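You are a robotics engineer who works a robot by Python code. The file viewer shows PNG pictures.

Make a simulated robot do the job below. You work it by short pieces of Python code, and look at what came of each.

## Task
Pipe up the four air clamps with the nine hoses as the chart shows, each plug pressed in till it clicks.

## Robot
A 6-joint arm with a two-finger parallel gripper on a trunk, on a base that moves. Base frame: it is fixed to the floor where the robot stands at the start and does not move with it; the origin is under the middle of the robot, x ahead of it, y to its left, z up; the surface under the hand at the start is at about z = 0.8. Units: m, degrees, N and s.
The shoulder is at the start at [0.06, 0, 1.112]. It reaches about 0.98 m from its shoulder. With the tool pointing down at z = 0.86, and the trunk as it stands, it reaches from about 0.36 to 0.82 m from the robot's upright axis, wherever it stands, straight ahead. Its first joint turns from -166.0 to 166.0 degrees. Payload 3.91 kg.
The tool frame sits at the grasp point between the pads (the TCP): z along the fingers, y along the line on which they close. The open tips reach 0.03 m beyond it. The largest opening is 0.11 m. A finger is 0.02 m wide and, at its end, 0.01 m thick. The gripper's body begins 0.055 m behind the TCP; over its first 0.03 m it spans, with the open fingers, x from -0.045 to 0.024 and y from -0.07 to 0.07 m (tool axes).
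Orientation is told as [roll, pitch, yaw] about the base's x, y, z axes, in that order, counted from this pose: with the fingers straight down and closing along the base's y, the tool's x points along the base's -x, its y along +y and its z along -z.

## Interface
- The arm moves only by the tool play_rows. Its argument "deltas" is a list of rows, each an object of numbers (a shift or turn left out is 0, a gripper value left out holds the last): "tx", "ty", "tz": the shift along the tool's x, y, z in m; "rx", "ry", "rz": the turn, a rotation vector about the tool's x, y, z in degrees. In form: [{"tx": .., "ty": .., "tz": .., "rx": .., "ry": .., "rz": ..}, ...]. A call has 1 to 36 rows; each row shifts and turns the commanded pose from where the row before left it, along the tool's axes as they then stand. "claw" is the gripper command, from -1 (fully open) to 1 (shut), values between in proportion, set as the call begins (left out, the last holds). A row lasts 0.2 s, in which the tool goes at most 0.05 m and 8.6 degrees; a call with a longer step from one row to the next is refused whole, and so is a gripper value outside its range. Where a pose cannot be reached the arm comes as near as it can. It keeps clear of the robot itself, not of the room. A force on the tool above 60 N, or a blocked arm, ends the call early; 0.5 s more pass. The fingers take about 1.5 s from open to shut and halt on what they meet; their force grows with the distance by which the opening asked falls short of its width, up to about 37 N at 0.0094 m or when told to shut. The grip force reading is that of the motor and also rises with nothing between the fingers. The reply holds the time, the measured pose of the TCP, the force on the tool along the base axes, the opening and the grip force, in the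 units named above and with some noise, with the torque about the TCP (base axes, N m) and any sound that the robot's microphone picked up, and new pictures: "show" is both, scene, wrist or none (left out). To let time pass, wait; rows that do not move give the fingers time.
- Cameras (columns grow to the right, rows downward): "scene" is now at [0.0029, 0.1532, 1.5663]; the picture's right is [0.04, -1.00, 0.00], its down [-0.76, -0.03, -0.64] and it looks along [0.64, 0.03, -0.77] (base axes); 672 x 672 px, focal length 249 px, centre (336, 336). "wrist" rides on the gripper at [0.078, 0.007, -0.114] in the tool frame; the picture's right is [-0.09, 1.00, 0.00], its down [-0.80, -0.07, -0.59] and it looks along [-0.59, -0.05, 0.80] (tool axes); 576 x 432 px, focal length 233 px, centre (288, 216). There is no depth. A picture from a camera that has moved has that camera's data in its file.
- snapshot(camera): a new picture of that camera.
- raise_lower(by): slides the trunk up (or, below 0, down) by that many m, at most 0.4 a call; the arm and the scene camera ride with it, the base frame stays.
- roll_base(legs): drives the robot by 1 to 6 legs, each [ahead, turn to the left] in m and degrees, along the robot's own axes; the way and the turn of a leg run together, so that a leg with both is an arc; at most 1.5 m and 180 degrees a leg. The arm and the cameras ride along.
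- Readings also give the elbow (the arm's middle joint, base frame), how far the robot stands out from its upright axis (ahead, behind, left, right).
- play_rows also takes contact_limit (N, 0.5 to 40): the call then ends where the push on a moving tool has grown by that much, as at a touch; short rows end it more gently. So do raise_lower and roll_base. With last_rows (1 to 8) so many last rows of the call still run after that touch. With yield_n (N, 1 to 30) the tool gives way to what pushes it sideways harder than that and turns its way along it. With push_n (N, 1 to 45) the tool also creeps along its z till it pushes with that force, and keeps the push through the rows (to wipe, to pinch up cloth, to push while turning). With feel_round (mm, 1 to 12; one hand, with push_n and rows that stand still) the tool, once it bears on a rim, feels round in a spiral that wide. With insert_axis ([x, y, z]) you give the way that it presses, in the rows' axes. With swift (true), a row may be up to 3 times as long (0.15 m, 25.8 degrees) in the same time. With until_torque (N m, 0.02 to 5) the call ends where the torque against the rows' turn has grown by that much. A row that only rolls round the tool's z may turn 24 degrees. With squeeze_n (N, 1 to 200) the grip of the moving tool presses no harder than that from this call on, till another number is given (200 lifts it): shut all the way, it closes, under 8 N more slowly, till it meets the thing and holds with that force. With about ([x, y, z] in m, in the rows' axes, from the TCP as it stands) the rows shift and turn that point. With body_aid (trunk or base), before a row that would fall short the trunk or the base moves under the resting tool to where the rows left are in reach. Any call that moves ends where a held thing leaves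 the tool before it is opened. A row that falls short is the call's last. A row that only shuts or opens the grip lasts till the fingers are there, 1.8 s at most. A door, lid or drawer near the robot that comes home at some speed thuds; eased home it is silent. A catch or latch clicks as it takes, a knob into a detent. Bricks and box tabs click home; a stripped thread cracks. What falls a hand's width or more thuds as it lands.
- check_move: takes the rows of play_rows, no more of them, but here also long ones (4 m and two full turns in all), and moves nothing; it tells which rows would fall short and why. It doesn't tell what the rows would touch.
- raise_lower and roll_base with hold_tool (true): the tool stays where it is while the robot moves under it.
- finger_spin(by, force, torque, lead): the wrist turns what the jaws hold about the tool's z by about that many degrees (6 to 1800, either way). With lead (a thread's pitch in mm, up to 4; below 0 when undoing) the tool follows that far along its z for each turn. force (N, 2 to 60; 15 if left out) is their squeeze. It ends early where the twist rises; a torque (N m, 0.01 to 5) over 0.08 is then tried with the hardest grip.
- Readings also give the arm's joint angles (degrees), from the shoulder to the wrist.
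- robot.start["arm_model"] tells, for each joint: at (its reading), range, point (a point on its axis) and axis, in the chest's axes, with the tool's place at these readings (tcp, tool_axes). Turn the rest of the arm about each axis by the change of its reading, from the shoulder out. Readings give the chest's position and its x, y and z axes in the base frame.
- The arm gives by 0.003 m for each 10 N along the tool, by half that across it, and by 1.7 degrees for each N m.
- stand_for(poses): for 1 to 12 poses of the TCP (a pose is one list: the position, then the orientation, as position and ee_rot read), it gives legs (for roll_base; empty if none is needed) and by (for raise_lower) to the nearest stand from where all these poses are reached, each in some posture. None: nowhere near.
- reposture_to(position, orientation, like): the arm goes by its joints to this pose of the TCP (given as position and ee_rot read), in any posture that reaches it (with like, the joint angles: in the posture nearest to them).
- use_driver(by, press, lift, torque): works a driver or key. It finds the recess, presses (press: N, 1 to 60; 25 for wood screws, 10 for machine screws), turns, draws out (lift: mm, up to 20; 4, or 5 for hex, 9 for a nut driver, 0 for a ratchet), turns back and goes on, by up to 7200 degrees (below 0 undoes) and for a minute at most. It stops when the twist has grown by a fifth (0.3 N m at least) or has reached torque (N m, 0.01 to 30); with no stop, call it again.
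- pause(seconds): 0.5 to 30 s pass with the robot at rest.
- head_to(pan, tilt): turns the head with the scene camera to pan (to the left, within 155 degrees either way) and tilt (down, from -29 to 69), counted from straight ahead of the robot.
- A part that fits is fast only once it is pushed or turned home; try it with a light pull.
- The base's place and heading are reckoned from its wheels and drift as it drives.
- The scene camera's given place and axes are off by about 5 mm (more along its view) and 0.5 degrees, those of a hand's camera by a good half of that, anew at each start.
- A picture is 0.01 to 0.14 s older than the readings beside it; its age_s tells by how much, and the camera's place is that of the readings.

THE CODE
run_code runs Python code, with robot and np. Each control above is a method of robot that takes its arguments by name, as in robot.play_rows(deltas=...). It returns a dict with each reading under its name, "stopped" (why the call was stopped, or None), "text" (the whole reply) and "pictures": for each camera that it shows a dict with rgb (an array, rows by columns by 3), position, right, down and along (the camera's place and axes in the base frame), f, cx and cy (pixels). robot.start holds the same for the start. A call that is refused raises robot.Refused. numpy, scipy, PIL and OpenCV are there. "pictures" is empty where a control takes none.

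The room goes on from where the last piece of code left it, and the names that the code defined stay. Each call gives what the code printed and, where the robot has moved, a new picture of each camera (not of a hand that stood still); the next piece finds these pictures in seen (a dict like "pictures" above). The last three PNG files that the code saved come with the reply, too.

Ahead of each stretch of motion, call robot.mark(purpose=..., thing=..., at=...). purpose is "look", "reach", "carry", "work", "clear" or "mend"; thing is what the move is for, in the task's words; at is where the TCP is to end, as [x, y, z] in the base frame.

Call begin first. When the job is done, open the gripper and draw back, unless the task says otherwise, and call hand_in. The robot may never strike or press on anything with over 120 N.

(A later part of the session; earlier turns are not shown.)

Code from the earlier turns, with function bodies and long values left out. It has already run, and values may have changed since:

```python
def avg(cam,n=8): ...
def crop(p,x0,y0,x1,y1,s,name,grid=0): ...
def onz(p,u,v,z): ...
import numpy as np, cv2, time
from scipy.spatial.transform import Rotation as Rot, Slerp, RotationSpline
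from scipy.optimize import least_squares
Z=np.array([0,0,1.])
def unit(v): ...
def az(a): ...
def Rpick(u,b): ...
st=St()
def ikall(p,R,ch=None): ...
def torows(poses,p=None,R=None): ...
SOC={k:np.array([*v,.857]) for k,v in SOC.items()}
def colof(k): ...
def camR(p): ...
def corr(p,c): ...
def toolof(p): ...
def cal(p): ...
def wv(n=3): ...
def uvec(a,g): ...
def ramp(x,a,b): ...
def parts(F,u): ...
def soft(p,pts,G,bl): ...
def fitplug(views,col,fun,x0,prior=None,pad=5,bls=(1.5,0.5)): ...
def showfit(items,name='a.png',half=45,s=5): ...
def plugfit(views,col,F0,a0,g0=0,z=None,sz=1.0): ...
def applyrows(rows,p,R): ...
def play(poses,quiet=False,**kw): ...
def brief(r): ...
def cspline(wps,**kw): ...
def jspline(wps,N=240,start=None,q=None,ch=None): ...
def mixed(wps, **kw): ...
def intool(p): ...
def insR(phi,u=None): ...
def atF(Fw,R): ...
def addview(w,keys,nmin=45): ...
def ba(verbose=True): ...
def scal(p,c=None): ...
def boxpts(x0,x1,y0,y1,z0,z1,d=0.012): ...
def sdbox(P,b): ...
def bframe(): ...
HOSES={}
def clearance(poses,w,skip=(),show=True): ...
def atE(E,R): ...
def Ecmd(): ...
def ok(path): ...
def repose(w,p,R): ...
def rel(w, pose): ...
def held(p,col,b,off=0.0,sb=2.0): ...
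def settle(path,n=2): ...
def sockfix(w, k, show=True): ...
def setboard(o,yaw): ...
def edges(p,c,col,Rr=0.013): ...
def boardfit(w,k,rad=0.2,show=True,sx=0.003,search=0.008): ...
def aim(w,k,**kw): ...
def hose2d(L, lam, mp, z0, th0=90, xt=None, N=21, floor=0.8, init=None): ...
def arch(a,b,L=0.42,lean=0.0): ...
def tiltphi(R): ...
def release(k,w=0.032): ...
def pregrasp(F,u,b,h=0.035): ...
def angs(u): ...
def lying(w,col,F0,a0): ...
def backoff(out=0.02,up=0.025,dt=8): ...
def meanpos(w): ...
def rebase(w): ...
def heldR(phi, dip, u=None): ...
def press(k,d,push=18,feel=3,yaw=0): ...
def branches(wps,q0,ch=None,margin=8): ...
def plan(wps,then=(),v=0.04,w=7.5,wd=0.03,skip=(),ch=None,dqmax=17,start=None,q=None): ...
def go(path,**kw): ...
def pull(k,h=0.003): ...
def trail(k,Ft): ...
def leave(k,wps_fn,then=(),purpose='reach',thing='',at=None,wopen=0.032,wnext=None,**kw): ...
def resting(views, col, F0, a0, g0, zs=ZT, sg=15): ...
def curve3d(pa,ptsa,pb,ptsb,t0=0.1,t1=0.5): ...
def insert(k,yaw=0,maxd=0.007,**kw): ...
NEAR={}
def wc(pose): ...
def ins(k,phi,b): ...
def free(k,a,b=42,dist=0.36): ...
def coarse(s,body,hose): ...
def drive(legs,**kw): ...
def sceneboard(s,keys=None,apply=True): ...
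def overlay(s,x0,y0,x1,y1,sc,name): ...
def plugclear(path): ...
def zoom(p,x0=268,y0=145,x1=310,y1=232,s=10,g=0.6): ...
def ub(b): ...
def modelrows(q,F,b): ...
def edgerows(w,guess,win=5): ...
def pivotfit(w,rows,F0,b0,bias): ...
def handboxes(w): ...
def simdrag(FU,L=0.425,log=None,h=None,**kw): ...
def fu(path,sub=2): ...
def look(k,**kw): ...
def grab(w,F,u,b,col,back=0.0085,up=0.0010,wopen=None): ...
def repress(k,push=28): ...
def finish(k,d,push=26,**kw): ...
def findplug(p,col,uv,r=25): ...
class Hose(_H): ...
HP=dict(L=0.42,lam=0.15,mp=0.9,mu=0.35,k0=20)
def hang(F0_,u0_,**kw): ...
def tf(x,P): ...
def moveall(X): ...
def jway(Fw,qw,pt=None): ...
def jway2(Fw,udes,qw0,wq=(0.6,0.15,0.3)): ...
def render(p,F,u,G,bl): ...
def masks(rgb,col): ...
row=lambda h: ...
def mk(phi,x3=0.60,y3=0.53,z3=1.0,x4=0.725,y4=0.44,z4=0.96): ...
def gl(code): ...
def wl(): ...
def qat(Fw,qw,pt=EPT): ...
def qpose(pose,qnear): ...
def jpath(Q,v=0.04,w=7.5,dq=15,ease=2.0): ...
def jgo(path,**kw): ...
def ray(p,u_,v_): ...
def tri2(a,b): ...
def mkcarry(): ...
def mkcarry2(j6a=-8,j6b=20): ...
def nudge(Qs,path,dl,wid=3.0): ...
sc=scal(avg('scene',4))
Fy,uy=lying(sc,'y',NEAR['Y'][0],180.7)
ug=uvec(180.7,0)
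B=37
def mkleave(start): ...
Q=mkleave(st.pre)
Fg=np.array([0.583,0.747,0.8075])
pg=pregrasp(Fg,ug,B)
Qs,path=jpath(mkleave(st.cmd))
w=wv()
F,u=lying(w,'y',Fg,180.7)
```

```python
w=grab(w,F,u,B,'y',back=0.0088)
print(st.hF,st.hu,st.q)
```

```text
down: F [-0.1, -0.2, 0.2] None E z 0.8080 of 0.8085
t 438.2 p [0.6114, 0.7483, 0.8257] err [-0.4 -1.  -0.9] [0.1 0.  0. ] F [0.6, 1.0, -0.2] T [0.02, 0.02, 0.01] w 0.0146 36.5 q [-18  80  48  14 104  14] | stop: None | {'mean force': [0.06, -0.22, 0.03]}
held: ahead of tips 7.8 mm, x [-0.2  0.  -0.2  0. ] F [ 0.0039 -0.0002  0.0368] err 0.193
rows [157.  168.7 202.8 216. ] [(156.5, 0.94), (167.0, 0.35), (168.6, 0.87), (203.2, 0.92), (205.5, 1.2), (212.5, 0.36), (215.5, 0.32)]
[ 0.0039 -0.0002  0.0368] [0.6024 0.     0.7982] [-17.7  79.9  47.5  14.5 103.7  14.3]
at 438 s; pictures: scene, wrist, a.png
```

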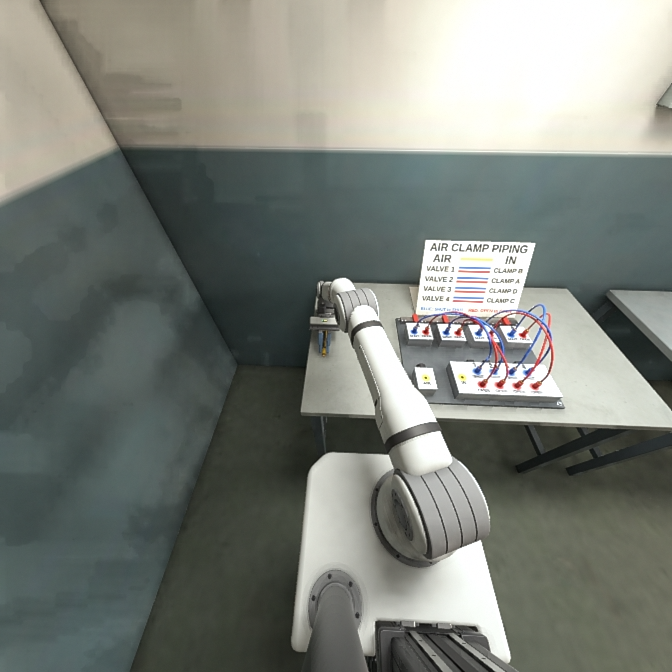

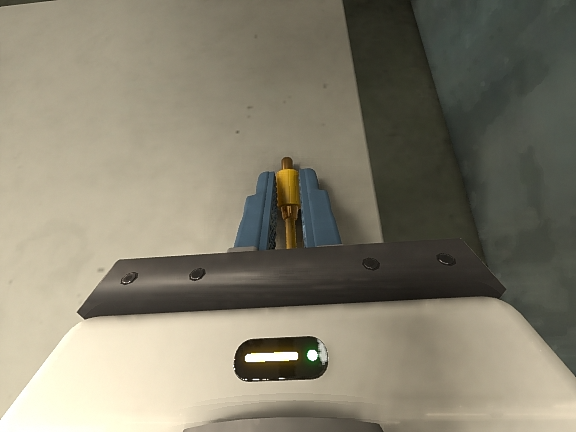

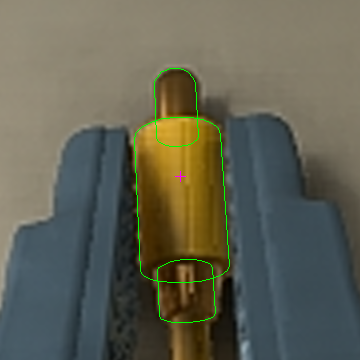

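```python
S=SOC['IN']; pc,Rc=st.cmd; HY=dict(HP); HY['L']=0.32
PHI=170
hov=atF(S+[-0.003,-0.001,.022],insR(PHI))
def mkY(x1=0.47,y1=0.735,z1=0.90,x2=0.405,y2=0.64,z2=0.95,x3=0.41,y3=0.47,z3=0.965,z4=0.94):
    q0=qpose(st.cmd,st.q); q1=qpose((pc+[-0.012,0,0.03],Rc),q0); hF=st.hF
    a=qpose(atF([x1,y1,z1],heldR(190,18)),[-20,50,90,10,80,0]); b=qpose(atF([x2,y2,z2],heldR(200,36)),[-15,25,120,10,55,-20])
    c=qpose(atF([x3,y3,z3],heldR(195,52)),[10,15,135,0,30,-20]); 
    e=qat([0.45,0.335,z4],[-22,-6,-4],hF); f_=qpose(hov,[42,33,141,-35,-33,4])
    return [q0,q1,a,b,c,e,qpose(atF(S+[-0.008,0.003,.05],heldR(PHI,86)),f_),f_]
Q=mkY(); print(np.round(Q))
Qs,path=jpath(Q); print(len(path)); clearance(path,0.0146); plugclear(path)
for q,(p_,R_) in zip(Qs,path): print(np.round(q),np.round(p_+R_@st.hF,3),np.round(angs(R_@st.hu)),np.round(tiltphi(R_)))
H=simdrag(fu([st.cmd]+path),log=6,**HY); print(np.round(H.P[::2],3))
```

```text
[[-18.  80.  47.  14. 104.  14.]
 [-18.  74.  55.  15. 102.  14.]
 [-24.  45.  97.   9.  72.   9.]
 [-20.  21. 127.   0.  49.   0.]
 [ 10.   9. 139.  -1.  33. -24.]
 [ 30.  14. 145. -22.  -6.  -4.]
 [ 42.  25. 141. -49. -22.  20.]
 [ 43.  31. 141. -39. -31.   8.]]
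22
clear(mm,part,thing,row of 22): [(13, 'f1', 'table', 0), (13, 'f2', 'table', 0)]
3bD 0.166; 3rD 0.166; 4rC 0.220; 4bC 0.221; 1rB 0.053; 1bB 0.061; 2bA 0.102; 2rA 0.090; 
[-18.  78.  50.  15. 103.  14.] [0.575 0.748 0.82 ] [-179.   -0.] [53.  1.]
[-18.  72.  58.  14. 101.  14.] [0.561 0.748 0.847] [-179.    0.] [53.  1.]
[-20.  63.  71.  13.  93.  13.] [0.534 0.752 0.869] [-177.    4.] [49.  3.]
[-22.  55.  83.  11.  83.  11.] [0.503 0.751 0.883] [-174.   11.] [42.  6.]
[-24.  47.  95.   9.  73.  10.] [0.475 0.739 0.897] [-171.   17.] [36. 10.]
[-24.  39. 105.   7.  66.   8.] [0.453 0.716 0.914] [-168.   22.] [31. 12.]
[-23.  33. 113.   4.  60.   6.] [0.434 0.689 0.929] [-165.   27.] [26. 15.]
[-21.  26. 121.   2.  54.   3.] [0.415 0.661 0.942] [-162.   31.] [21. 19.]
[-18.  19. 129.   0.  47.  -1.] [0.405 0.632 0.952] [-160.   38.] [15. 19.]
[-12.  15. 132.  -0.  43.  -8.] [0.408 0.596 0.96 ] [-160.   42.] [11. 14.]
[ -6.  12. 135.  -0.  41. -14.] [0.411 0.559 0.966] [-161.   45.] [8. 8.]
[  1.  10. 137.  -0.  38. -19.] [0.412 0.522 0.969] [-162.   48.] [5. 3.]
[  8.   9. 138.  -1.  35. -23.] [0.41  0.484 0.967] [-164.   51.] [2. 2.]
[ 14.   9. 141.  -2.  28. -23.] [0.411 0.448 0.959] [-166.   55.] [  2. 147.]
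[ 18.  10. 142.  -5.  20. -20.] [0.418 0.416 0.95 ] [-165.   59.] [  8. 151.]
[ 22.  11. 144. -10.  11. -16.] [0.428 0.387 0.944] [-161.   64.] [ 14. 152.]
[ 26.  12. 145. -15.   2. -10.] [0.439 0.361 0.941] [-155.   69.] [ 21. 154.]
[ 30.  14. 145. -23.  -7.  -4.] [0.451 0.333 0.94 ] [-148.   75.] [ 27. 156.]
[ 36.  18. 143. -36. -13.   9.] [0.462 0.301 0.933] [-146.   80.] [ 30. 160.]
[ 41.  23. 141. -49. -20.  20.] [0.469 0.285 0.912] [-177.   85.] [ 33. 169.]
[ 43.  29. 141. -43. -28.  13.] [0.475 0.284 0.887] [130.  88.] [ 36. 171.]
[ 43.  31. 141. -39. -31.   8.] [0.476 0.281 0.879] [109.  nan] [ 37. 170.]
0 held [0.58 0.75 0.81] free [0.963 0.753 0.806] [ 1. -1.] top 0.81
6 held [0.53 0.75 0.87] free [0.909 0.753 0.806] [-1.  3.] top 0.87
12 held [0.45 0.72 0.91] free [0.8   0.755 0.806] [ 3. 19.] top 0.93
18 held [0.4  0.63 0.95] free [0.695 0.732 0.808] [18. 36.] top 0.99
24 held [0.41 0.52 0.97] free [0.634 0.679 0.81 ] [47. 47.] top 1.01
30 held [0.42 0.42 0.95] free [0.598 0.605 0.81 ] [64. 46.] top 1.01
36 held [0.45 0.33 0.94] free [0.577 0.542 0.811] [68. 51.] top 1.01
42 held [0.47 0.28 0.89] free [0.568 0.51  0.81 ] [71. 49.] top 0.98
44 held [0.48 0.28 0.88] free [0.568 0.51  0.81 ] [68. 48.] top 0.97
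[[0.476 0.282 0.93 ]
 [0.483 0.301 0.961]
 [0.497 0.333 0.972]
 [0.51  0.368 0.966]
 [0.522 0.398 0.946]
 [0.533 0.423 0.921]
 [0.542 0.446 0.892]
 [0.551 0.467 0.863]
 [0.56  0.49  0.834]
 [0.571 0.517 0.801]]
at 438 s; pictures: none, as the robot has not moved
```

```python
def mkY():
    q0=qpose(st.cmd,st.q); q1=qpose((pc+[-0.012,0,0.03],Rc),q0); hF=st.hF
    a=qpose(atF([0.47,0.735,0.895],heldR(190,18)),[-20,50,90,10,80,0]); b=qpose(atF([0.41,0.64,0.94],heldR(200,35)),[-15,25,120,10,55,-20])
    c=qpose(atF([0.42,0.475,0.955],heldR(195,50)),[10,15,135,0,32,-20]); f_=qpose(hov,[42,33,141,-35,-33,4])
    return [q0,q1,a,b,c,qat([0.462,0.335,0.94],[-20,-3,-6],hF),qat(S+[-0.005,0.004,.05],[-34,-23,5],hF),f_]
Q=mkY(); Qs,path=jpath(Q,v=0.036); print(len(path),Qs[:,2].max()); clearance(path,0.0146); plugclear(path)
for q,(p_,R_) in list(zip(Qs,path))[-10:]: print(np.round(q),np.round(p_+R_@st.hF,3),np.round(angs(R_@st.hu)),np.round(tiltphi(R_)))
H=simdrag(fu([st.cmd]+path),log=12,**HY)
print([(dl,'ok' if 'every row' in robot.check_move(deltas=torows(nudge(Qs,path,dl,2),*st.cmd))['text'] else 'x') for dl in (-1,-0.6,-0.3,0,0.3,0.6,1)])
```

```text
23 142.88765995037716
clear(mm,part,thing,row of 23): [(12, 'f1', 'table', 0), (12, 'f2', 'table', 0)]
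3bD 0.166; 3rD 0.166; 4rC 0.220; 4bC 0.221; 1rB 0.057; 1bB 0.061; 2bA 0.105; 2rA 0.094; 
[  5.  12. 136.  -2.  36. -20.] [0.42  0.493 0.958] [-164.   49.] [4. 8.]
[ 11.  12. 138.  -3.  31. -20.] [0.42  0.46  0.951] [-166.   51.] [ 2. 43.]
[ 15.  13. 140.  -6.  24. -18.] [0.425 0.427 0.943] [-166.   56.] [  5. 137.]
[ 19.  13. 141. -10.  15. -15.] [0.433 0.397 0.937] [-163.   61.] [ 11. 147.]
[ 23.  14. 142. -14.   7. -11.] [0.445 0.369 0.936] [-159.   66.] [ 17. 151.]
[ 27.  15. 143. -19.  -1.  -7.] [0.458 0.343 0.939] [-152.   72.] [ 23. 154.]
[ 32.  17. 143. -24. -10.  -2.] [0.47  0.313 0.937] [-141.   77.] [ 29. 157.]
[ 38.  23. 143. -32. -20.   4.] [0.473 0.29  0.915] [-134.   83.] [ 33. 162.]
[ 42.  28. 142. -37. -28.   7.] [0.475 0.282 0.891] [-126.   88.] [ 36. 168.]
[ 43.  31. 141. -39. -31.   8.] [0.476 0.281 0.879] [109.  nan] [ 37. 170.]
0 held [0.58 0.75 0.81] free [0.963 0.753 0.806] [ 1. -1.] top 0.81
12 held [0.46 0.73 0.9 ] free [0.819 0.756 0.806] [ 1. 15.] top 0.92
24 held [0.42 0.56 0.96] free [0.672 0.708 0.809] [37. 40.] top 1.00
36 held [0.45 0.37 0.94] free [0.603 0.578 0.81 ] [67. 46.] top 1.00
46 held [0.48 0.28 0.88] free [0.582 0.516 0.809] [66. 42.] top 0.97
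[(-1, 'x'), (-0.6, 'x'), (-0.3, 'ok'), (0, 'ok'), (0.3, 'ok'), (0.6, 'x'), (1, 'x')]
at 438 s; pictures: scene, wrist
```

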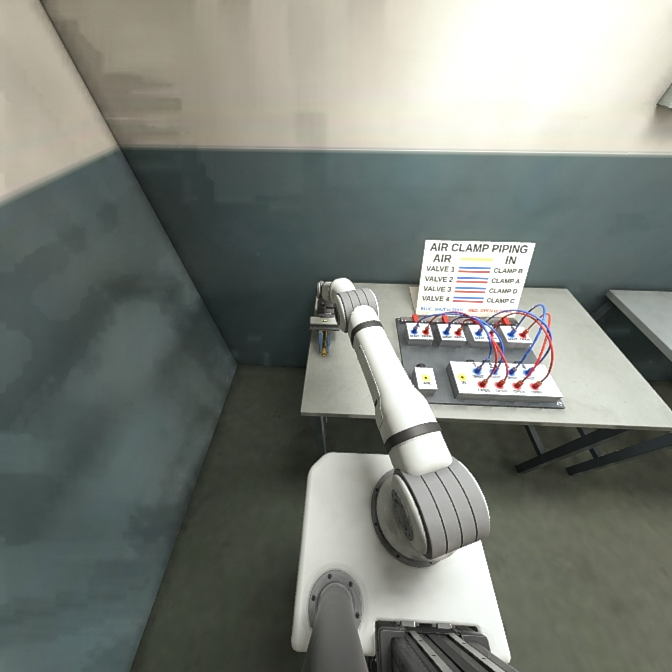

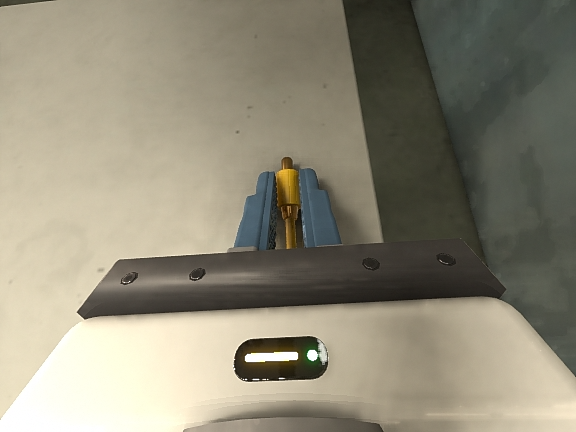

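```python
robot.mark(purpose='carry',thing='yellow hose plug to IN',at=[float(x) for x in hov[0]])
r=jgo(settle(path,1))
w,Sv,d=look('IN',search=0.01); print(Sv,d)
```

```text
t 443.3 p [0.4569, 0.2848, 0.9111] err [ 0.1 -0.1  0.4] [0.  0.1 0.2] F [-0.9, -0.1, -0.5] T [0.0, 0.08, 0.01] w 0.0145 37.2 q [ 43  31 142 -39 -31   8] | stop: None | {}
rows model [157.  168.7 202.8 216. ] seen [156.5, 168.4, 203.0, 216.2] all [(150.8, 1.5), (153.0, 0.66), (154.9, 0.56), (156.5, 1.08), (158.1, 0.41), (168.4, 0.46), (203.0, 1.67), (204.9, 1.56), (216.2, 1.48), (217.8, 1.42)]
rings {'IN': 64, 'AIR': 71} shift mm [-3.  -1.3  0.7] rot [0.5 0.2 3.4] bias -0.01 med 0.06 px
 tip to hole mm [  2.8   1.4 -10.4] axis [-0.0002  0.0029 -1.    ]
[0.4755 0.2811 0.8577] [ 0.0028  0.0014 -0.0104]
at 443 s; pictures: scene, wrist, a.png
```

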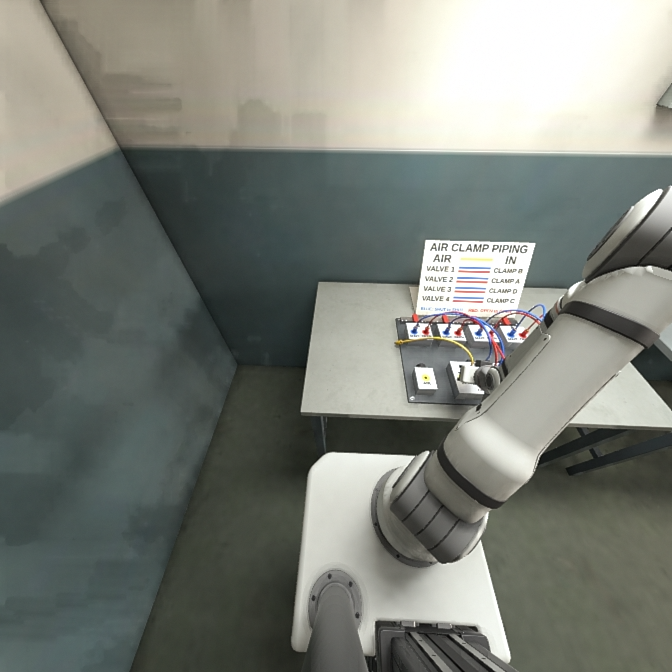

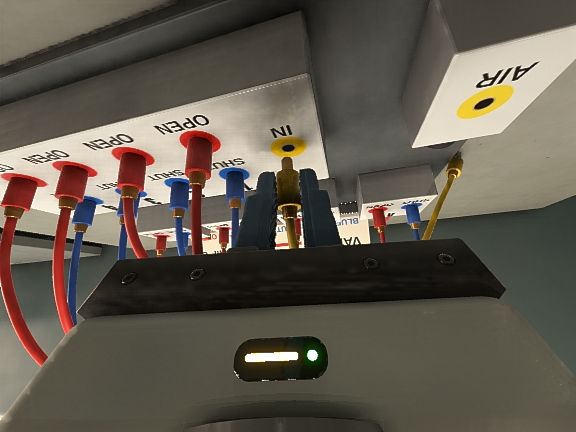

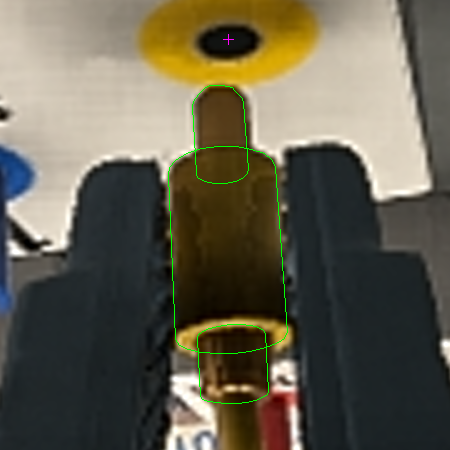

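```python
wIN=w
r=finish('IN',d)
```

```text
press: t 448.8 heard snap went [-0.0013, 0.0005, -0.0091] F [-2.3, 2.5, 5.3] q [ 43.  36. 142. -32. -38.   1.] | stopped in row 10: it sank and bears again, or is held from two sides; the commanded pose is now the measured one
 turned [-1.  -2.8 -0.3] F over face mm [ 0.2 -0.8 -0.6]
pull: rose 0.2 mm F [-2.65, 1.59, -4.9] None None
at 450 s; pictures: scene, wrist
```

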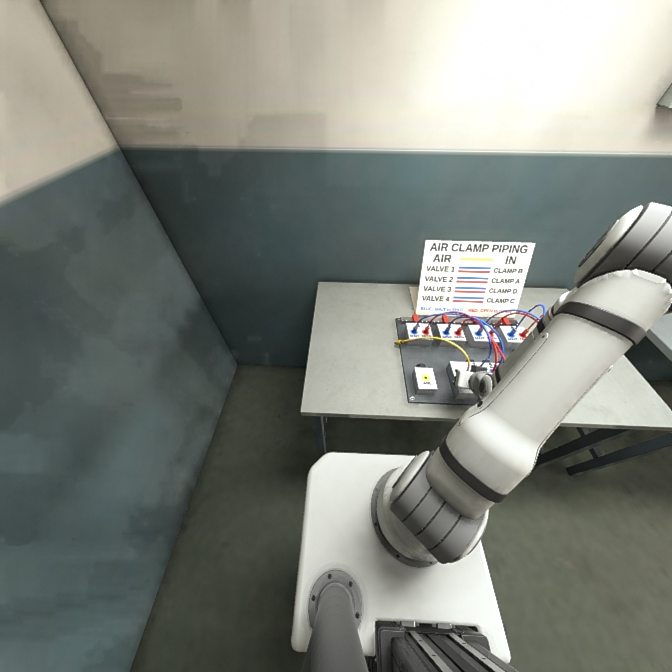

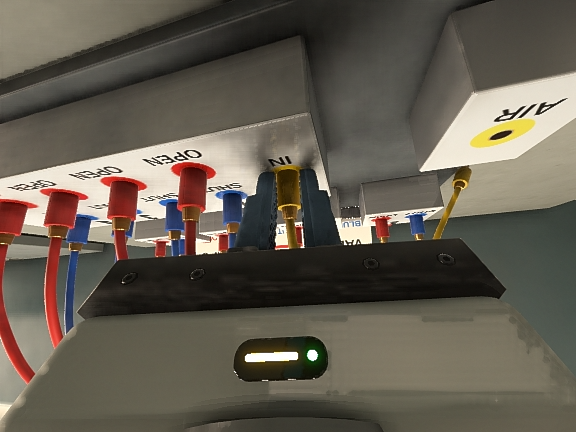

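```python
w=wv(4); sc=scal(avg('scene',4))
crop(sc,385,315,445,375,12,'a.png',grid=5); crop(w,425,145,495,225,9,'b.png',grid=10)
print(tri2(ray(sc,399,342.5),ray(w,462,178)))
```

```text
[0.6379 0.4609 0.8245]
at 450 s; pictures: a.png, b.png
```

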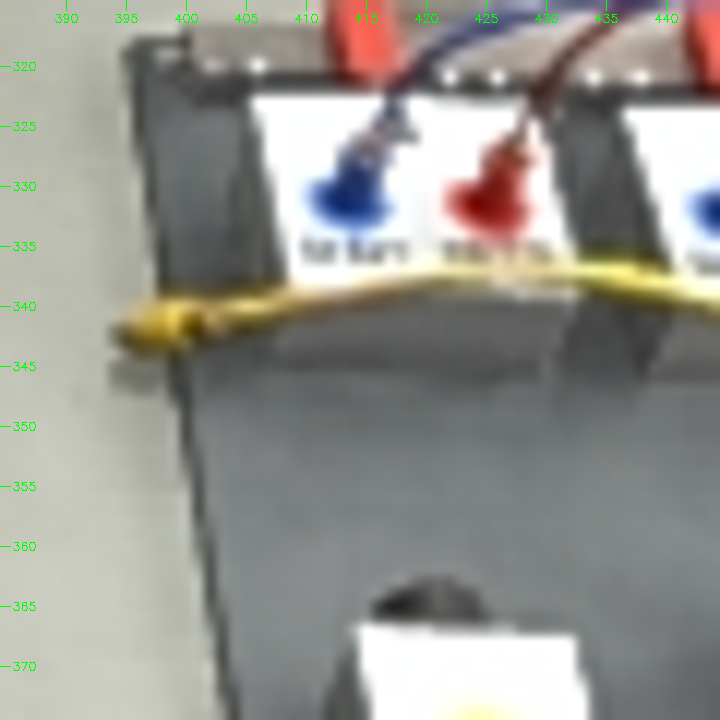

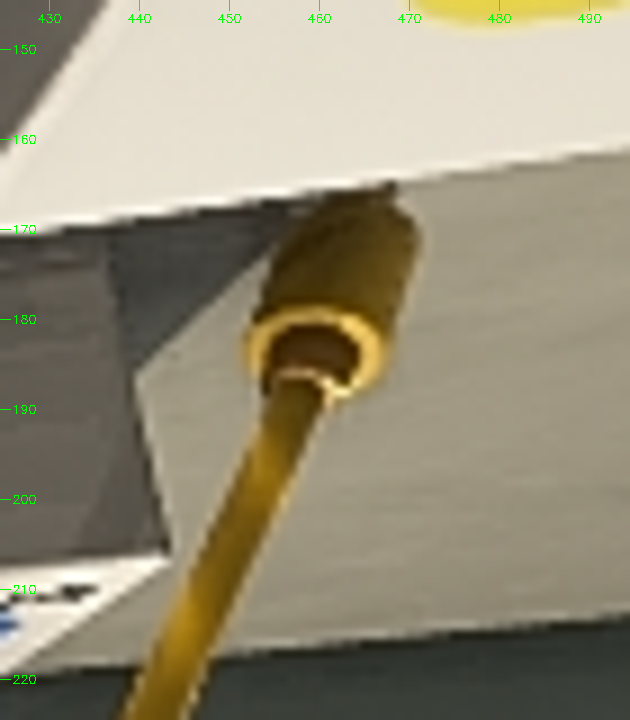

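```python
def pj(p,X):
    d_=np.array(X)-np.array(p['position']); return np.array([p['cx']+p['f']*d_@np.array(p['right'])/(d_@np.array(p['along'])),p['cy']+p['f']*d_@np.array(p['down'])/(d_@np.array(p['along']))])
def res(x):
    F_=x[:3]; u_=uvec(x[3],x[4])
    return np.r_[(pj(w,F_-0.024*u_)-[459.6,184.0])*2,(pj(w,F_)-[463.6,172.3]),(pj(w,F_-0.09*u_)-[444,214])*0.05,(pj(sc,F_-0.012*u_)-[398.2,341.5]),(pj(sc,F_+0.009*u_)-[395,342.7])*0.7,(pj(sc,F_-0.028*u_)-[401.3,341.3])*0.7]
o=least_squares(res,[0.64,0.468,0.815,50,50],x_scale=[1e-3,1e-3,1e-3,3,3]); print(np.round(o.x,4),np.round(o.fun,1))
Fg=o.x[:3]; ug=uvec(*o.x[3:]); print('nose',Fg+0.012*ug)
showfit([(w,Fg,ug,[]),(sc,Fg,ug,[])],half=25,s=9)
```

```text
[ 0.6484  0.4682  0.8146 49.5187 47.9301] [ 0.  -0.   0.1 -0.1  0.1  0.4  0.5 -0.1 -0.1 -0.5  0.3 -0.3]
nose [0.6536 0.4744 0.8057]
at 450 s; pictures: a.png
```

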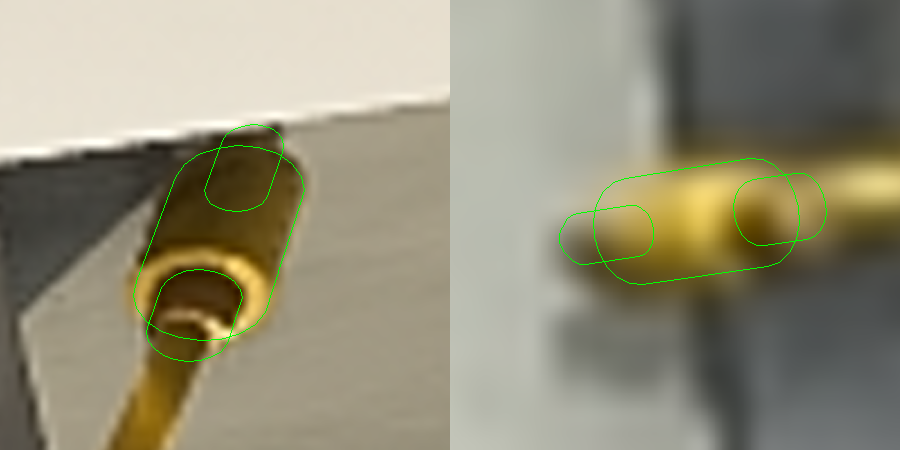

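```python
print(handboxes(0.024))
def Rroll(u_,b_,rho):
    return Rot.from_rotvec(u_*np.radians(rho)).as_matrix()@Rpick(u_,b_)
def gpose(F_,u_,b_,rho,back=0.009,up_=0.0):
    n_=Rot.from_rotvec(u_*np.radians(rho)).as_matrix()@unit(Z-u_*u_[2]); return atE(F_-back*u_+up_*n_,Rroll(u_,b_,rho))
for b_ in (35,42):
  for rho in (-75,-60,-45,-30,-15,0,20,40):
    g=gpose(Fg,ug,b_,rho); print(b_,rho,'hand',np.round(tiltphi(g[1])),'y',np.round(g[1][:,1],2),np.round(ikall(*g)).astype(int).tolist(),end=' '); clearance([g],0.024)
```

```text
{'f1': (-0.01, 0.01, 0.012, 0.023, 0.012, 0.03), 'f2': (-0.01, 0.01, -0.023, -0.012, 0.012, 0.03), 'g1': (-0.011, 0.011, 0.012, 0.032, -0.055, 0.012), 'g2': (-0.011, 0.011, -0.032, -0.012, -0.055, 0.012), 'body': (-0.028, 0.026, -0.06, 0.06, -0.115, -0.055), 'conn': (-0.045, -0.025, -0.02, 0.02, -0.115, -0.055), 'wrist': (-0.045, 0.045, -0.048, 0.048, -0.25, -0.115), 'cam': (0.066, 0.108, -0.013, 0.027, -0.146, -0.104), 'stem': (0.04, 0.075, -0.003, 0.017, -0.14, -0.12)}
35 -75 hand [ 45. 178.] y [0.66 0.38 0.65] [[9, 48, 128, -6, -40, 67]] clear(mm,part,thing,row of 1): [(-3, 'f2', 'plate', 0), (1, 'body', 'knob', 0), (1, 'g2', 'plate', 0), (4, 'f2', 'table', 0), (8, 'body', 'air', 0), (8, 'f2', 'A', 0), (10, 'g2', 'table', 0), (14, 'g2', 'A', 0)]
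35 -60 hand [ 37. 174.] y [0.8  0.16 0.58] [[7, 45, 125, 0, -27, 75]] clear(mm,part,thing,row of 1): [(-1, 'f2', 'plate', 0), (6, 'f2', 'table', 0), (8, 'g2', 'plate', 0), (12, 'body', 'knob', 0), (14, 'f2', 'A', 0)]
35 -45 hand [ 28. 171.] y [ 0.88 -0.06  0.47] [[6, 44, 120, 8, -13, 81]] clear(mm,part,thing,row of 1): [(1, 'f2', 'plate', 0), (10, 'f2', 'table', 0), (13, 'g2', 'plate', 0), (14, 'f1', 'A', 0), (14, 'g1', 'A', 0)]
35 -30 hand [ 20. 172.] y [ 0.9  -0.28  0.34] [[7, 44, 115, 149, -2, -49], [7, 44, 115, -30, 2, 131]] clear(mm,part,thing,row of 1): [(4, 'f2', 'plate', 0), (7, 'g1', 'A', 0), (9, 'f1', 'A', 0), (13, 'f2', 'table', 0), (14, 'body', '2bA', 0)]
35 -15 hand [  12. -178.] y [ 0.86 -0.48  0.17] [[8, 45, 109, 8, 15, 105]] clear(mm,part,thing,row of 1): [(-1, 'body', '2bA', 0), (0, 'g1', 'A', 0), (6, 'f1', 'A', 0), (7, 'f2', 'plate', 0), (13, 'body', 'Ab', 0), (13, 'f1', 'plate', 0)]
35 0 hand [   7. -130.] y [ 0.76 -0.65  0.  ] [[10, 47, 103, 13, 27, 110]] clear(mm,part,thing,row of 1): [(-10, 'body', '2bA', 0), (-6, 'g1', 'A', 0), (1, 'f1', 'A', 0), (4, 'body', 'Ab', 0), (4, 'wrist', '2bA', 0), (11, 'f1', 'plate', 0), (11, 'f2', 'plate', 0), (13, 'g1', 'Ab', 0)]
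35 20 hand [ 14. -78.] y [ 0.55 -0.8  -0.23] [[13, 51, 95, -160, -42, -61], [13, 51, 95, 20, 42, 119]] clear(mm,part,thing,row of 1): [(-28, 'body', '2bA', 0), (-18, 'wrist', '2bA', 0), (-13, 'g1', 'A', 0), (-5, 'body', 'Ab', 0), (-3, 'f1', 'A', 0), (0, 'g1', 'Ab', 0), (4, 'body', '2rA', 0), (5, 'g1', '2bA', 0), (6, 'f1', 'plate', 0), (7, 'body', 'Ar', 0)]
35 40 hand [ 26. -72.] y [ 0.27 -0.86 -0.43] [[16, 56, 88, -154, -54, -51], [16, 56, 88, 26, 54, 129]] clear(mm,part,thing,row of 1): [(-25, 'body', '2bA', 0), (-24, 'wrist', '2bA', 0), (-14, 'g1', 'A', 0), (-13, 'body', '2rA', 0), (-12, 'wrist', '2rA', 0), (-11, 'body', 'Ab', 0), (-11, 'g1', 'Ab', 0), (-9, 'body', 'Ar', 0), (-4, 'f1', 'A', 0), (-2, 'g1', '2bA', 0)]
42 -75 hand [ 48. 169.] y [0.66 0.38 0.65] [[5, 49, 129, 7, -46, 60]] clear(mm,part,thing,row of 1): [(-3, 'f2', 'plate', 0), (0, 'g2', 'plate', 0), (3, 'f2', 'table', 0), (4, 'body', 'knob', 0), (7, 'body', 'air', 0), (9, 'f2', 'A', 0), (9, 'g2', 'table', 0)]
42 -60 hand [ 39. 163.] y [0.8  0.16 0.58] [[3, 46, 125, 19, -31, 62], [3, 46, 125, -161, 31, -118]] clear(mm,part,thing,row of 1): [(-1, 'f2', 'plate', 0), (5, 'f2', 'table', 0), (8, 'g2', 'plate', 0), (14, 'f2', 'A', 0), (14, 'g2', 'table', 0)]
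42 -45 hand [ 30. 157.] y [ 0.88 -0.06  0.47] [[3, 44, 120, -139, 16, -128], [3, 44, 120, 41, -16, 52]] clear(mm,part,thing,row of 1): [(1, 'f2', 'plate', 0), (9, 'f2', 'table', 0), (14, 'f1', 'A', 0), (14, 'g2', 'plate', 0)]
42 -30 hand [ 20. 151.] y [ 0.9  -0.28  0.34] [[3, 44, 114, 114, -10, -10], [3, 44, 114, -66, 10, 170]] clear(mm,part,thing,row of 1): [(5, 'f2', 'plate', 0), (9, 'g1', 'A', 0), (10, 'f1', 'A', 0), (13, 'f2', 'table', 0)]
42 -15 hand [ 10. 145.] y [ 0.86 -0.48  0.17] [[5, 46, 107, -15, 19, 129]] clear(mm,part,thing,row of 1): [(2, 'g1', 'A', 0), (6, 'f1', 'A', 0), (7, 'body', '2bA', 0), (9, 'f2', 'plate', 0), (14, 'f1', 'plate', 0)]
42 0 hand [   0. -130.] y [ 0.76 -0.65  0.  ] [[7, 48, 99, 0, 32, 124]] clear(mm,part,thing,row of 1): [(-6, 'body', '2bA', 0), (-4, 'g1', 'A', 0), (3, 'f1', 'A', 0), (7, 'body', 'Ab', 0), (7, 'wrist', '2bA', 0), (12, 'f1', 'plate', 0), (12, 'f2', 'plate', 0)]
42 20 hand [ 13. -48.] y [ 0.55 -0.8  -0.23] [[11, 53, 90, 11, 48, 127]] clear(mm,part,thing,row of 1): [(-17, 'body', '2bA', 0), (-11, 'g1', 'A', 0), (-7, 'wrist', '2bA', 0), (-4, 'body', 'Ab', 0), (-2, 'f1', 'A', 0), (0, 'g1', 'Ab', 0), (5, 'g1', '2bA', 0), (7, 'f1', 'plate', 0), (9, 'body', 'Ar', 0), (9, 'conn', '2bA', 0)]
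42 40 hand [ 26. -56.] y [ 0.27 -0.86 -0.43] [[14, 58, 82, -160, -62, -46], [14, 58, 82, 20, 62, 134]] clear(mm,part,thing,row of 1): [(-24, 'body', '2bA', 0), (-16, 'g1', 'A', 0), (-13, 'g1', 'Ab', 0), (-11, 'body', 'Ab', 0), (-11, 'wrist', '2bA', 0), (-9, 'body', 'Ar', 0), (-9, 'wrist', '2rA', 0), (-8, 'body', '2rA', 0), (-4, 'f1', 'A', 0), (-3, 'conn', '2bA', 0)]
at 450 s; pictures: none, as the robot has not moved
```

```python
def bez(a,ta,b,tb,L,ratio=1.0,n=40):
    t=np.linspace(0,1,n)[:,None]
    def cv(s): return (1-t)**3*a+3*(1-t)**2*t*(a+ta*s*ratio)+3*(1-t)*t**2*(b-tb*s)+t**3*b
    from scipy.optimize import brentq
    s=brentq(lambda s:np.linalg.norm(np.diff(cv(s),axis=0),axis=1).sum()-L,0.001,0.5); return cv(s)
HYc=bez(SOC['IN']+[-0.003,-0.001,0.032],Z,Fg-0.032*ug,ug,0.32)
from PIL import Image,ImageDraw
im=Image.fromarray(np.clip(sc['rgb'],0,255).astype(np.uint8)).crop((385,310,495,400)).resize((880,720),Image.BICUBIC); dr=ImageDraw.Draw(im)
for X in HYc: a_,b_=(pj(sc,X)+0.5-[385,310])*8; dr.ellipse([a_-2,b_-2,a_+2,b_+2],fill=(0,255,0))
im.save('a.png'); print(np.round(HYc[::5],3))
HOSES['Y']=HYc[:-3]
RHO=-33; B=42
def pgY(F_,u_,h=0.035):
    g=gpose(F_,u_,B,RHO); return (g[0]-h*g[1][:,2],g[1])
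pg=pgY(Fg,ug); print(pg[0],np.round(ikall(*pg)))
def mkleave(start):
    q0=qpose(start,st.q); q1=qpose(backoff(0.018,0.025,6),q0); qe=qpose(pg,[3,40,114,114,-10,-10])
    return [q0,q1,qat([0.455,0.345,0.945],[-5,-24,-2]),qat([0.525,0.445,0.945],[50,-15,-5]),qat([0.60,0.478,0.905],[qe[3]-12,qe[4],qe[5]]),qe]
Q=mkleave(st.pre); print(np.round(Q))
Qs,path=jpath(Q,v=0.035); print(len(path)); clearance(path,0.026)
for q,pz in zip(Qs,path): print(np.round(q),np.round(pz[0]+0.03*pz[1][:,2],3),np.round(tiltphi(pz[1])))
print(robot.check_move(deltas=torows(path,*st.cmd))['text'])
```

```text
[[0.476 0.281 0.889]
 [0.48  0.286 0.93 ]
 [0.493 0.299 0.952]
 [0.512 0.319 0.958]
 [0.536 0.344 0.95 ]
 [0.562 0.372 0.93 ]
 [0.589 0.401 0.902]
 [0.615 0.43  0.868]]
[0.623  0.475  0.8816] [[  2.  39. 118. 108. -10.  -5.]]
[[ 43.  36. 142. -33. -38.   1.]
 [ 43.  28. 143. -40. -27.  10.]
 [ 28.  16. 152.  -5. -24.  -2.]
 [  5.  18. 142.  50. -15.  -5.]
 [  1.  30. 126.  96. -10.  -5.]
 [  2.  39. 118. 108. -10.  -5.]]
18
clear(mm,part,thing,row of 18): [(7, 'f2', 'Y', 0), (8, 'f1', 'valve', 0), (8, 'f2', 'valve', 0), (9, 'g2', 'Y', 0), (13, 'f1', 'Y', 1)]
[ 43.  34. 142. -36. -34.   5.] [0.472 0.286 0.871] [ 38. 171.]
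[ 43.  28. 143. -40. -27.  10.] [0.46  0.285 0.893] [ 34. 169.]
[ 40.  22. 146. -33. -25.   7.] [0.461 0.298 0.923] [ 36. 164.]
[ 34.  18. 150. -19. -25.   1.] [0.458 0.324 0.941] [ 37. 160.]
[ 28.  16. 152.  -4. -24.  -2.] [0.455 0.346 0.945] [ 36. 156.]
[ 21.  16. 151.  10. -22.  -3.] [0.467 0.367 0.943] [ 35. 153.]
[ 15.  16. 148.  24. -20.  -4.] [0.486 0.395 0.943] [ 34. 152.]
[  9.  17. 146.  36. -17.  -5.] [0.505 0.423 0.944] [ 33. 153.]
[  6.  18. 143.  47. -15.  -5.] [0.521 0.442 0.945] [ 32. 154.]
[  5.  19. 141.  55. -14.  -5.] [0.531 0.448 0.945] [ 31. 153.]
[  4.  20. 139.  63. -13.  -5.] [0.541 0.454 0.942] [ 30. 153.]
[  3.  21. 136.  71. -12.  -5.] [0.552 0.462 0.937] [ 29. 154.]
[  2.  23. 134.  79. -11.  -5.] [0.564 0.469 0.929] [ 27. 154.]
[  2.  26. 131.  87. -10.  -5.] [0.579 0.475 0.919] [ 26. 155.]
[  1.  29. 127.  94. -10.  -5.] [0.596 0.478 0.908] [ 25. 155.]
[  2.  33. 123. 101. -10.  -5.] [0.615 0.476 0.888] [ 24. 154.]
[  2.  37. 119. 106. -10.  -5.] [0.628 0.472 0.865] [ 23. 153.]
[  2.  39. 118. 108. -10.  -5.] [0.633 0.47  0.854] [ 22. 152.]
would fall short: row 4, 5 (row 4: joint 3 at its end (1 is at the shoulder); short by 0.024 m and 3.0 degrees; another posture of the arm reaches the last pose; with body_aid the robot looks for a place from which the rows are in reach)
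at 450 s; pictures: scene, wrist, a.png
```

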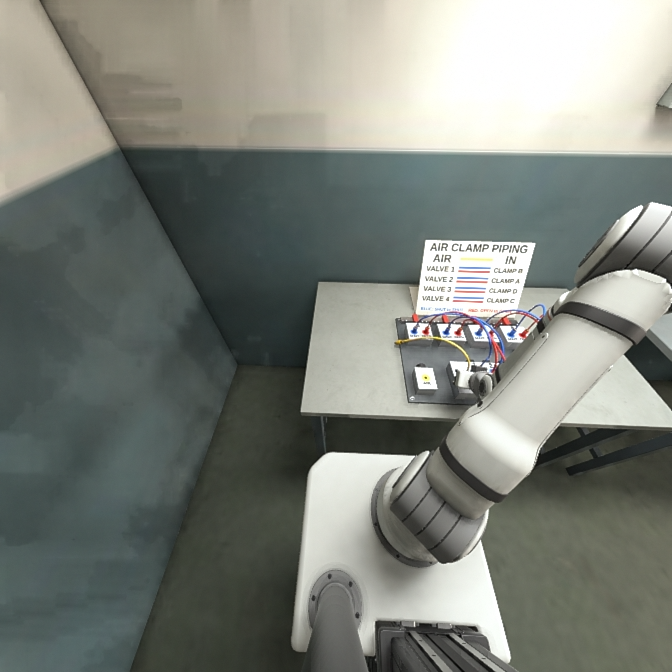

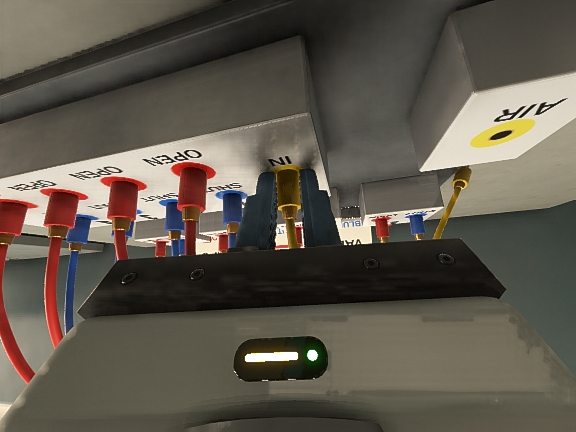

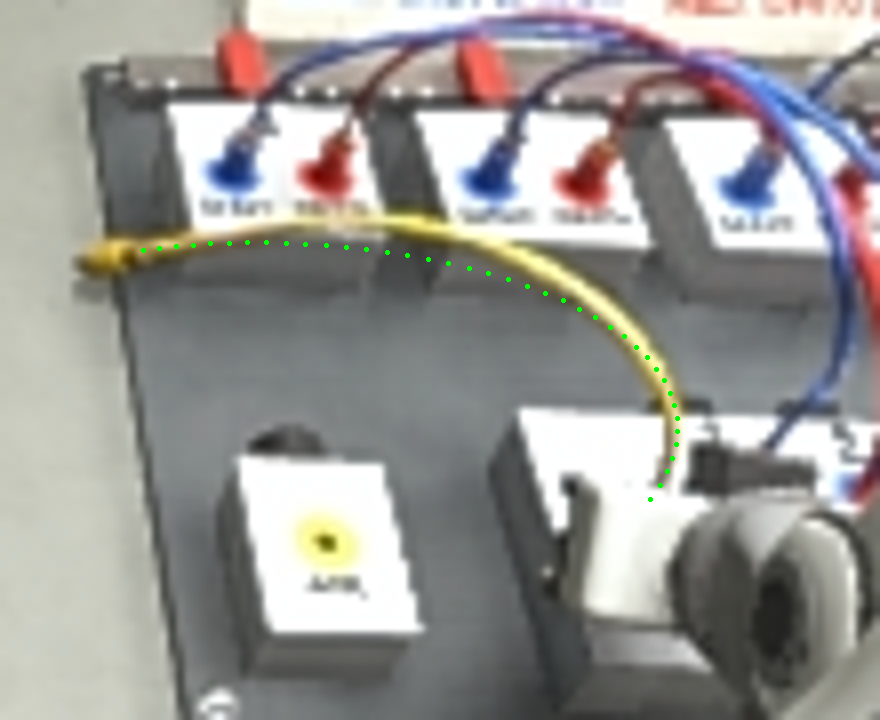

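```python
HOSES['Y']=HYc[:-3]+np.outer(np.sin(np.linspace(0,np.pi,37))**2,[0.006,0,0.01])
def mkleave(start):
    q0=qpose(start,st.q); q1=qpose(backoff(0.016,0.025,9),q0); qe=qpose(pg,[3,40,114,114,-10,-10])
    return [q0,q1,qat([0.465,0.30,0.935],[-32,-12,6]),qat([0.485,0.37,0.955],[5,-7,-3]),qat([0.535,0.45,0.94],[58,-8,-5]),qat([0.605,0.478,0.90],[qe[3]-10,qe[4],qe[5]]),qe]
Q=mkleave(st.pre); print(np.round(Q))
Qs,path=jpath(Q,v=0.035); print(len(path)); clearance(path,0.026)
for q,pz in zip(Qs,path): print(np.round(q),np.round(pz[0]+0.03*pz[1][:,2],3),np.round(tiltphi(pz[1])))
print(robot.check_move(deltas=torows(path,*st.cmd))['text'])
```

```text
[[ 43.  36. 142. -33. -38.   1.]
 [ 42.  28. 141. -44. -22.  14.]
 [ 35.  19. 142. -32. -12.   6.]
 [ 22.  14. 144.   5.  -7.  -3.]
 [  7.  19. 139.  58.  -8.  -5.]
 [  1.  31. 125.  98. -10.  -5.]
 [  2.  39. 118. 108. -10.  -5.]]
19
clear(mm,part,thing,row of 19): [(5, 'f1', 'valve', 0), (5, 'f2', 'valve', 0), (7, 'f2', 'Y', 1), (7, 'g2', 'Y', 0), (13, 'f1', 'Y', 2), (14, 'g1', 'Y', 0)]
[ 43.  34. 142. -37. -34.   5.] [0.474 0.286 0.868] [ 38. 171.]
[ 42.  30. 141. -43. -25.  14.] [0.464 0.287 0.884] [ 32. 171.]
[ 39.  23. 142. -40. -16.  11.] [0.461 0.286 0.915] [ 30. 163.]
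[ 34.  18. 143. -29. -11.   5.] [0.467 0.307 0.939] [ 29. 158.]
[ 29.  16. 143. -14.  -9.   0.] [0.475 0.334 0.95 ] [ 29. 157.]
[ 24.  14. 144.  -0.  -7.  -2.] [0.482 0.36  0.955] [ 29. 157.]
[ 20.  14. 144.  11.  -7.  -3.] [0.489 0.38  0.955] [ 29. 158.]
[ 17.  15. 143.  22.  -7.  -4.] [0.498 0.399 0.953] [ 29. 159.]
[ 13.  16. 142.  32.  -7.  -4.] [0.509 0.416 0.951] [ 28. 159.]
[ 10.  17. 141.  43.  -8.  -5.] [0.519 0.432 0.947] [ 28. 160.]
[  8.  18. 140.  52.  -8.  -5.] [0.529 0.444 0.943] [ 28. 159.]
[  6.  20. 138.  61.  -8.  -5.] [0.538 0.453 0.938] [ 27. 159.]
[  5.  21. 136.  70.  -9.  -5.] [0.55  0.46  0.934] [ 27. 158.]
[  3.  24. 133.  78.  -9.  -5.] [0.564 0.467 0.928] [ 26. 157.]
[  2.  26. 130.  87. -10.  -5.] [0.58  0.473 0.919] [ 26. 156.]
[  2.  29. 127.  94. -10.  -5.] [0.598 0.477 0.907] [ 25. 155.]
[  2.  33. 123. 101. -10.  -5.] [0.615 0.477 0.887] [ 24. 154.]
[  2.  37. 119. 106. -10.  -5.] [0.628 0.472 0.864] [ 22. 153.]
[  2.  39. 118. 108. -10.  -5.] [0.633 0.47  0.854] [ 22. 152.]
every row is in reach
at 450 s; pictures: scene, wrist
```

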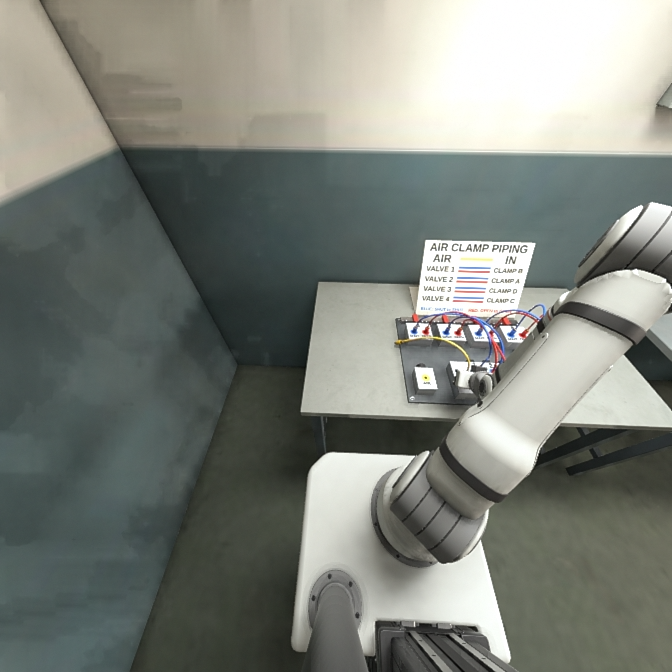

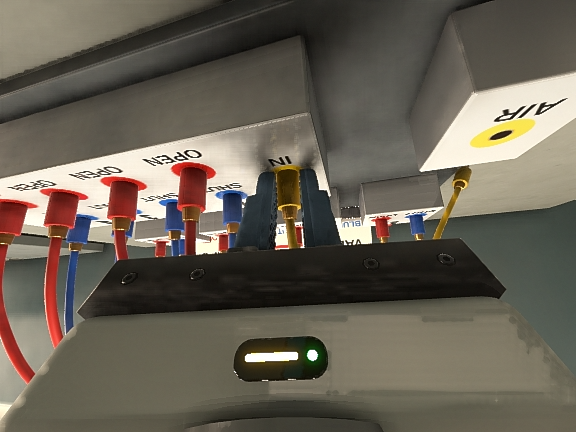

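```python
def mkleave(start):
    q0=qpose(start,st.q); q1=qpose(backoff(0.016,0.025,9),q0); qe=qpose(pg,[3,40,114,114,-10,-10])
    return [q0,q1,qat([0.461,0.30,0.935],[-32,-11,6]),qat([0.483,0.37,0.955],[5,-7,-3]),qat([0.535,0.45,0.94],[58,-8,-5]),qat([0.605,0.478,0.90],[qe[3]-10,qe[4],qe[5]]),qe]
wprev,scprev=w,sc
release('IN',0.026)
Qs,path=jpath(mkleave(st.cmd),v=0.035)
robot.mark(purpose='reach',thing='free plug of the yellow hose',at=[float(x) for x in path[-1][0]])
r=jgo(settle(path,1))
w=wv(4); sc=scal(avg('scene',4)); showfit([(w,Fg,ug,[]),(sc,Fg,ug,[])],half=45,s=6)
```

```text
t 454.9 p [0.6234, 0.476, 0.8795] err [ 0.4  1.  -2.1] [-0.  -0.2 -0.2] F [-0.4, -0.5, -0.2] T [0.0, -0.02, -0.01] w 0.0253 0.0 q [  2  39 118 105 -10  -3] | stop: None | {}
at 455 s; pictures: scene, wrist, a.png
```

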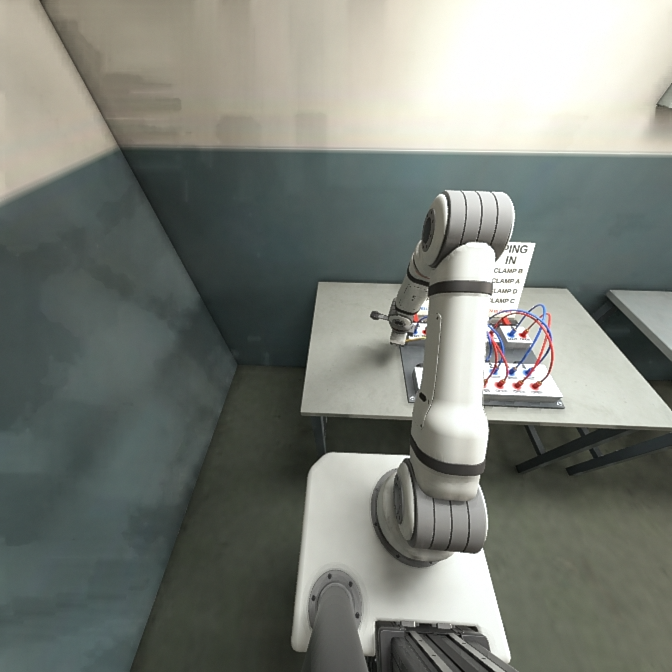

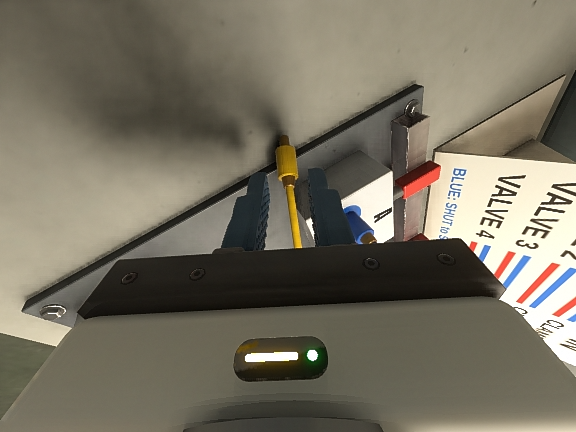

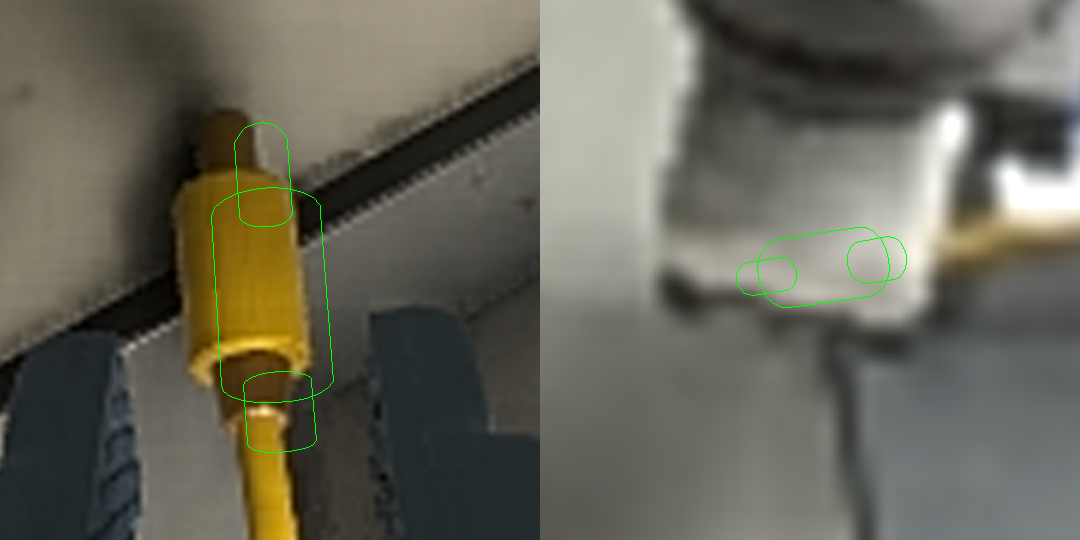

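```python
F1,u1=resting([w],'y',Fg+[-0.003,0.003,-0.003],50,48,sg=15)
fun=lambda x:(F1+x[:3]*1e-3,uvec(angs(u1)[0]+x[3],angs(u1)[1]+x[4]))
x,e=fitplug([w],'y',fun,np.zeros(5),lambda x:[x[4]/30,x[2]/20],bls=(1.5,0.5)); F2,u2=fun(x); print('free',F2,angs(u2),e,'nose',F2+0.012*u2)
showfit([(w,F1,u1,[]),(w,F2,u2,[])],half=36,s=7)
for F_,u_ in ((F1,u1),(F2,u2)): print(pj(wprev,F_-0.024*u_),pj(wprev,F_),pj(scprev,F_-0.012*u_))
print([(float(a),b) for a,b in edgerows(w,None) if b>0.3])
```

```text
resting plug F [0.6454 0.4712 0.8114] az 49.2 dip 54.1 err 0.222
free [0.6425 0.4794 0.8258] (np.float64(39.57749529144146), np.float64(61.50714676298492)) 0.1572340310496338 nose [0.6469 0.483  0.8153]
[464.3162 181.6978] [466.9358 168.4552] [397.624  342.1901]
[480.0222 192.5696] [478.7037 177.4779] [395.8734 340.1436]
[(144.7, 0.61), (172.8, 0.86), (174.8, 1.1), (176.7, 0.41), (184.4, 0.8), (186.1, 0.39)]
at 455 s; pictures: a.png
```

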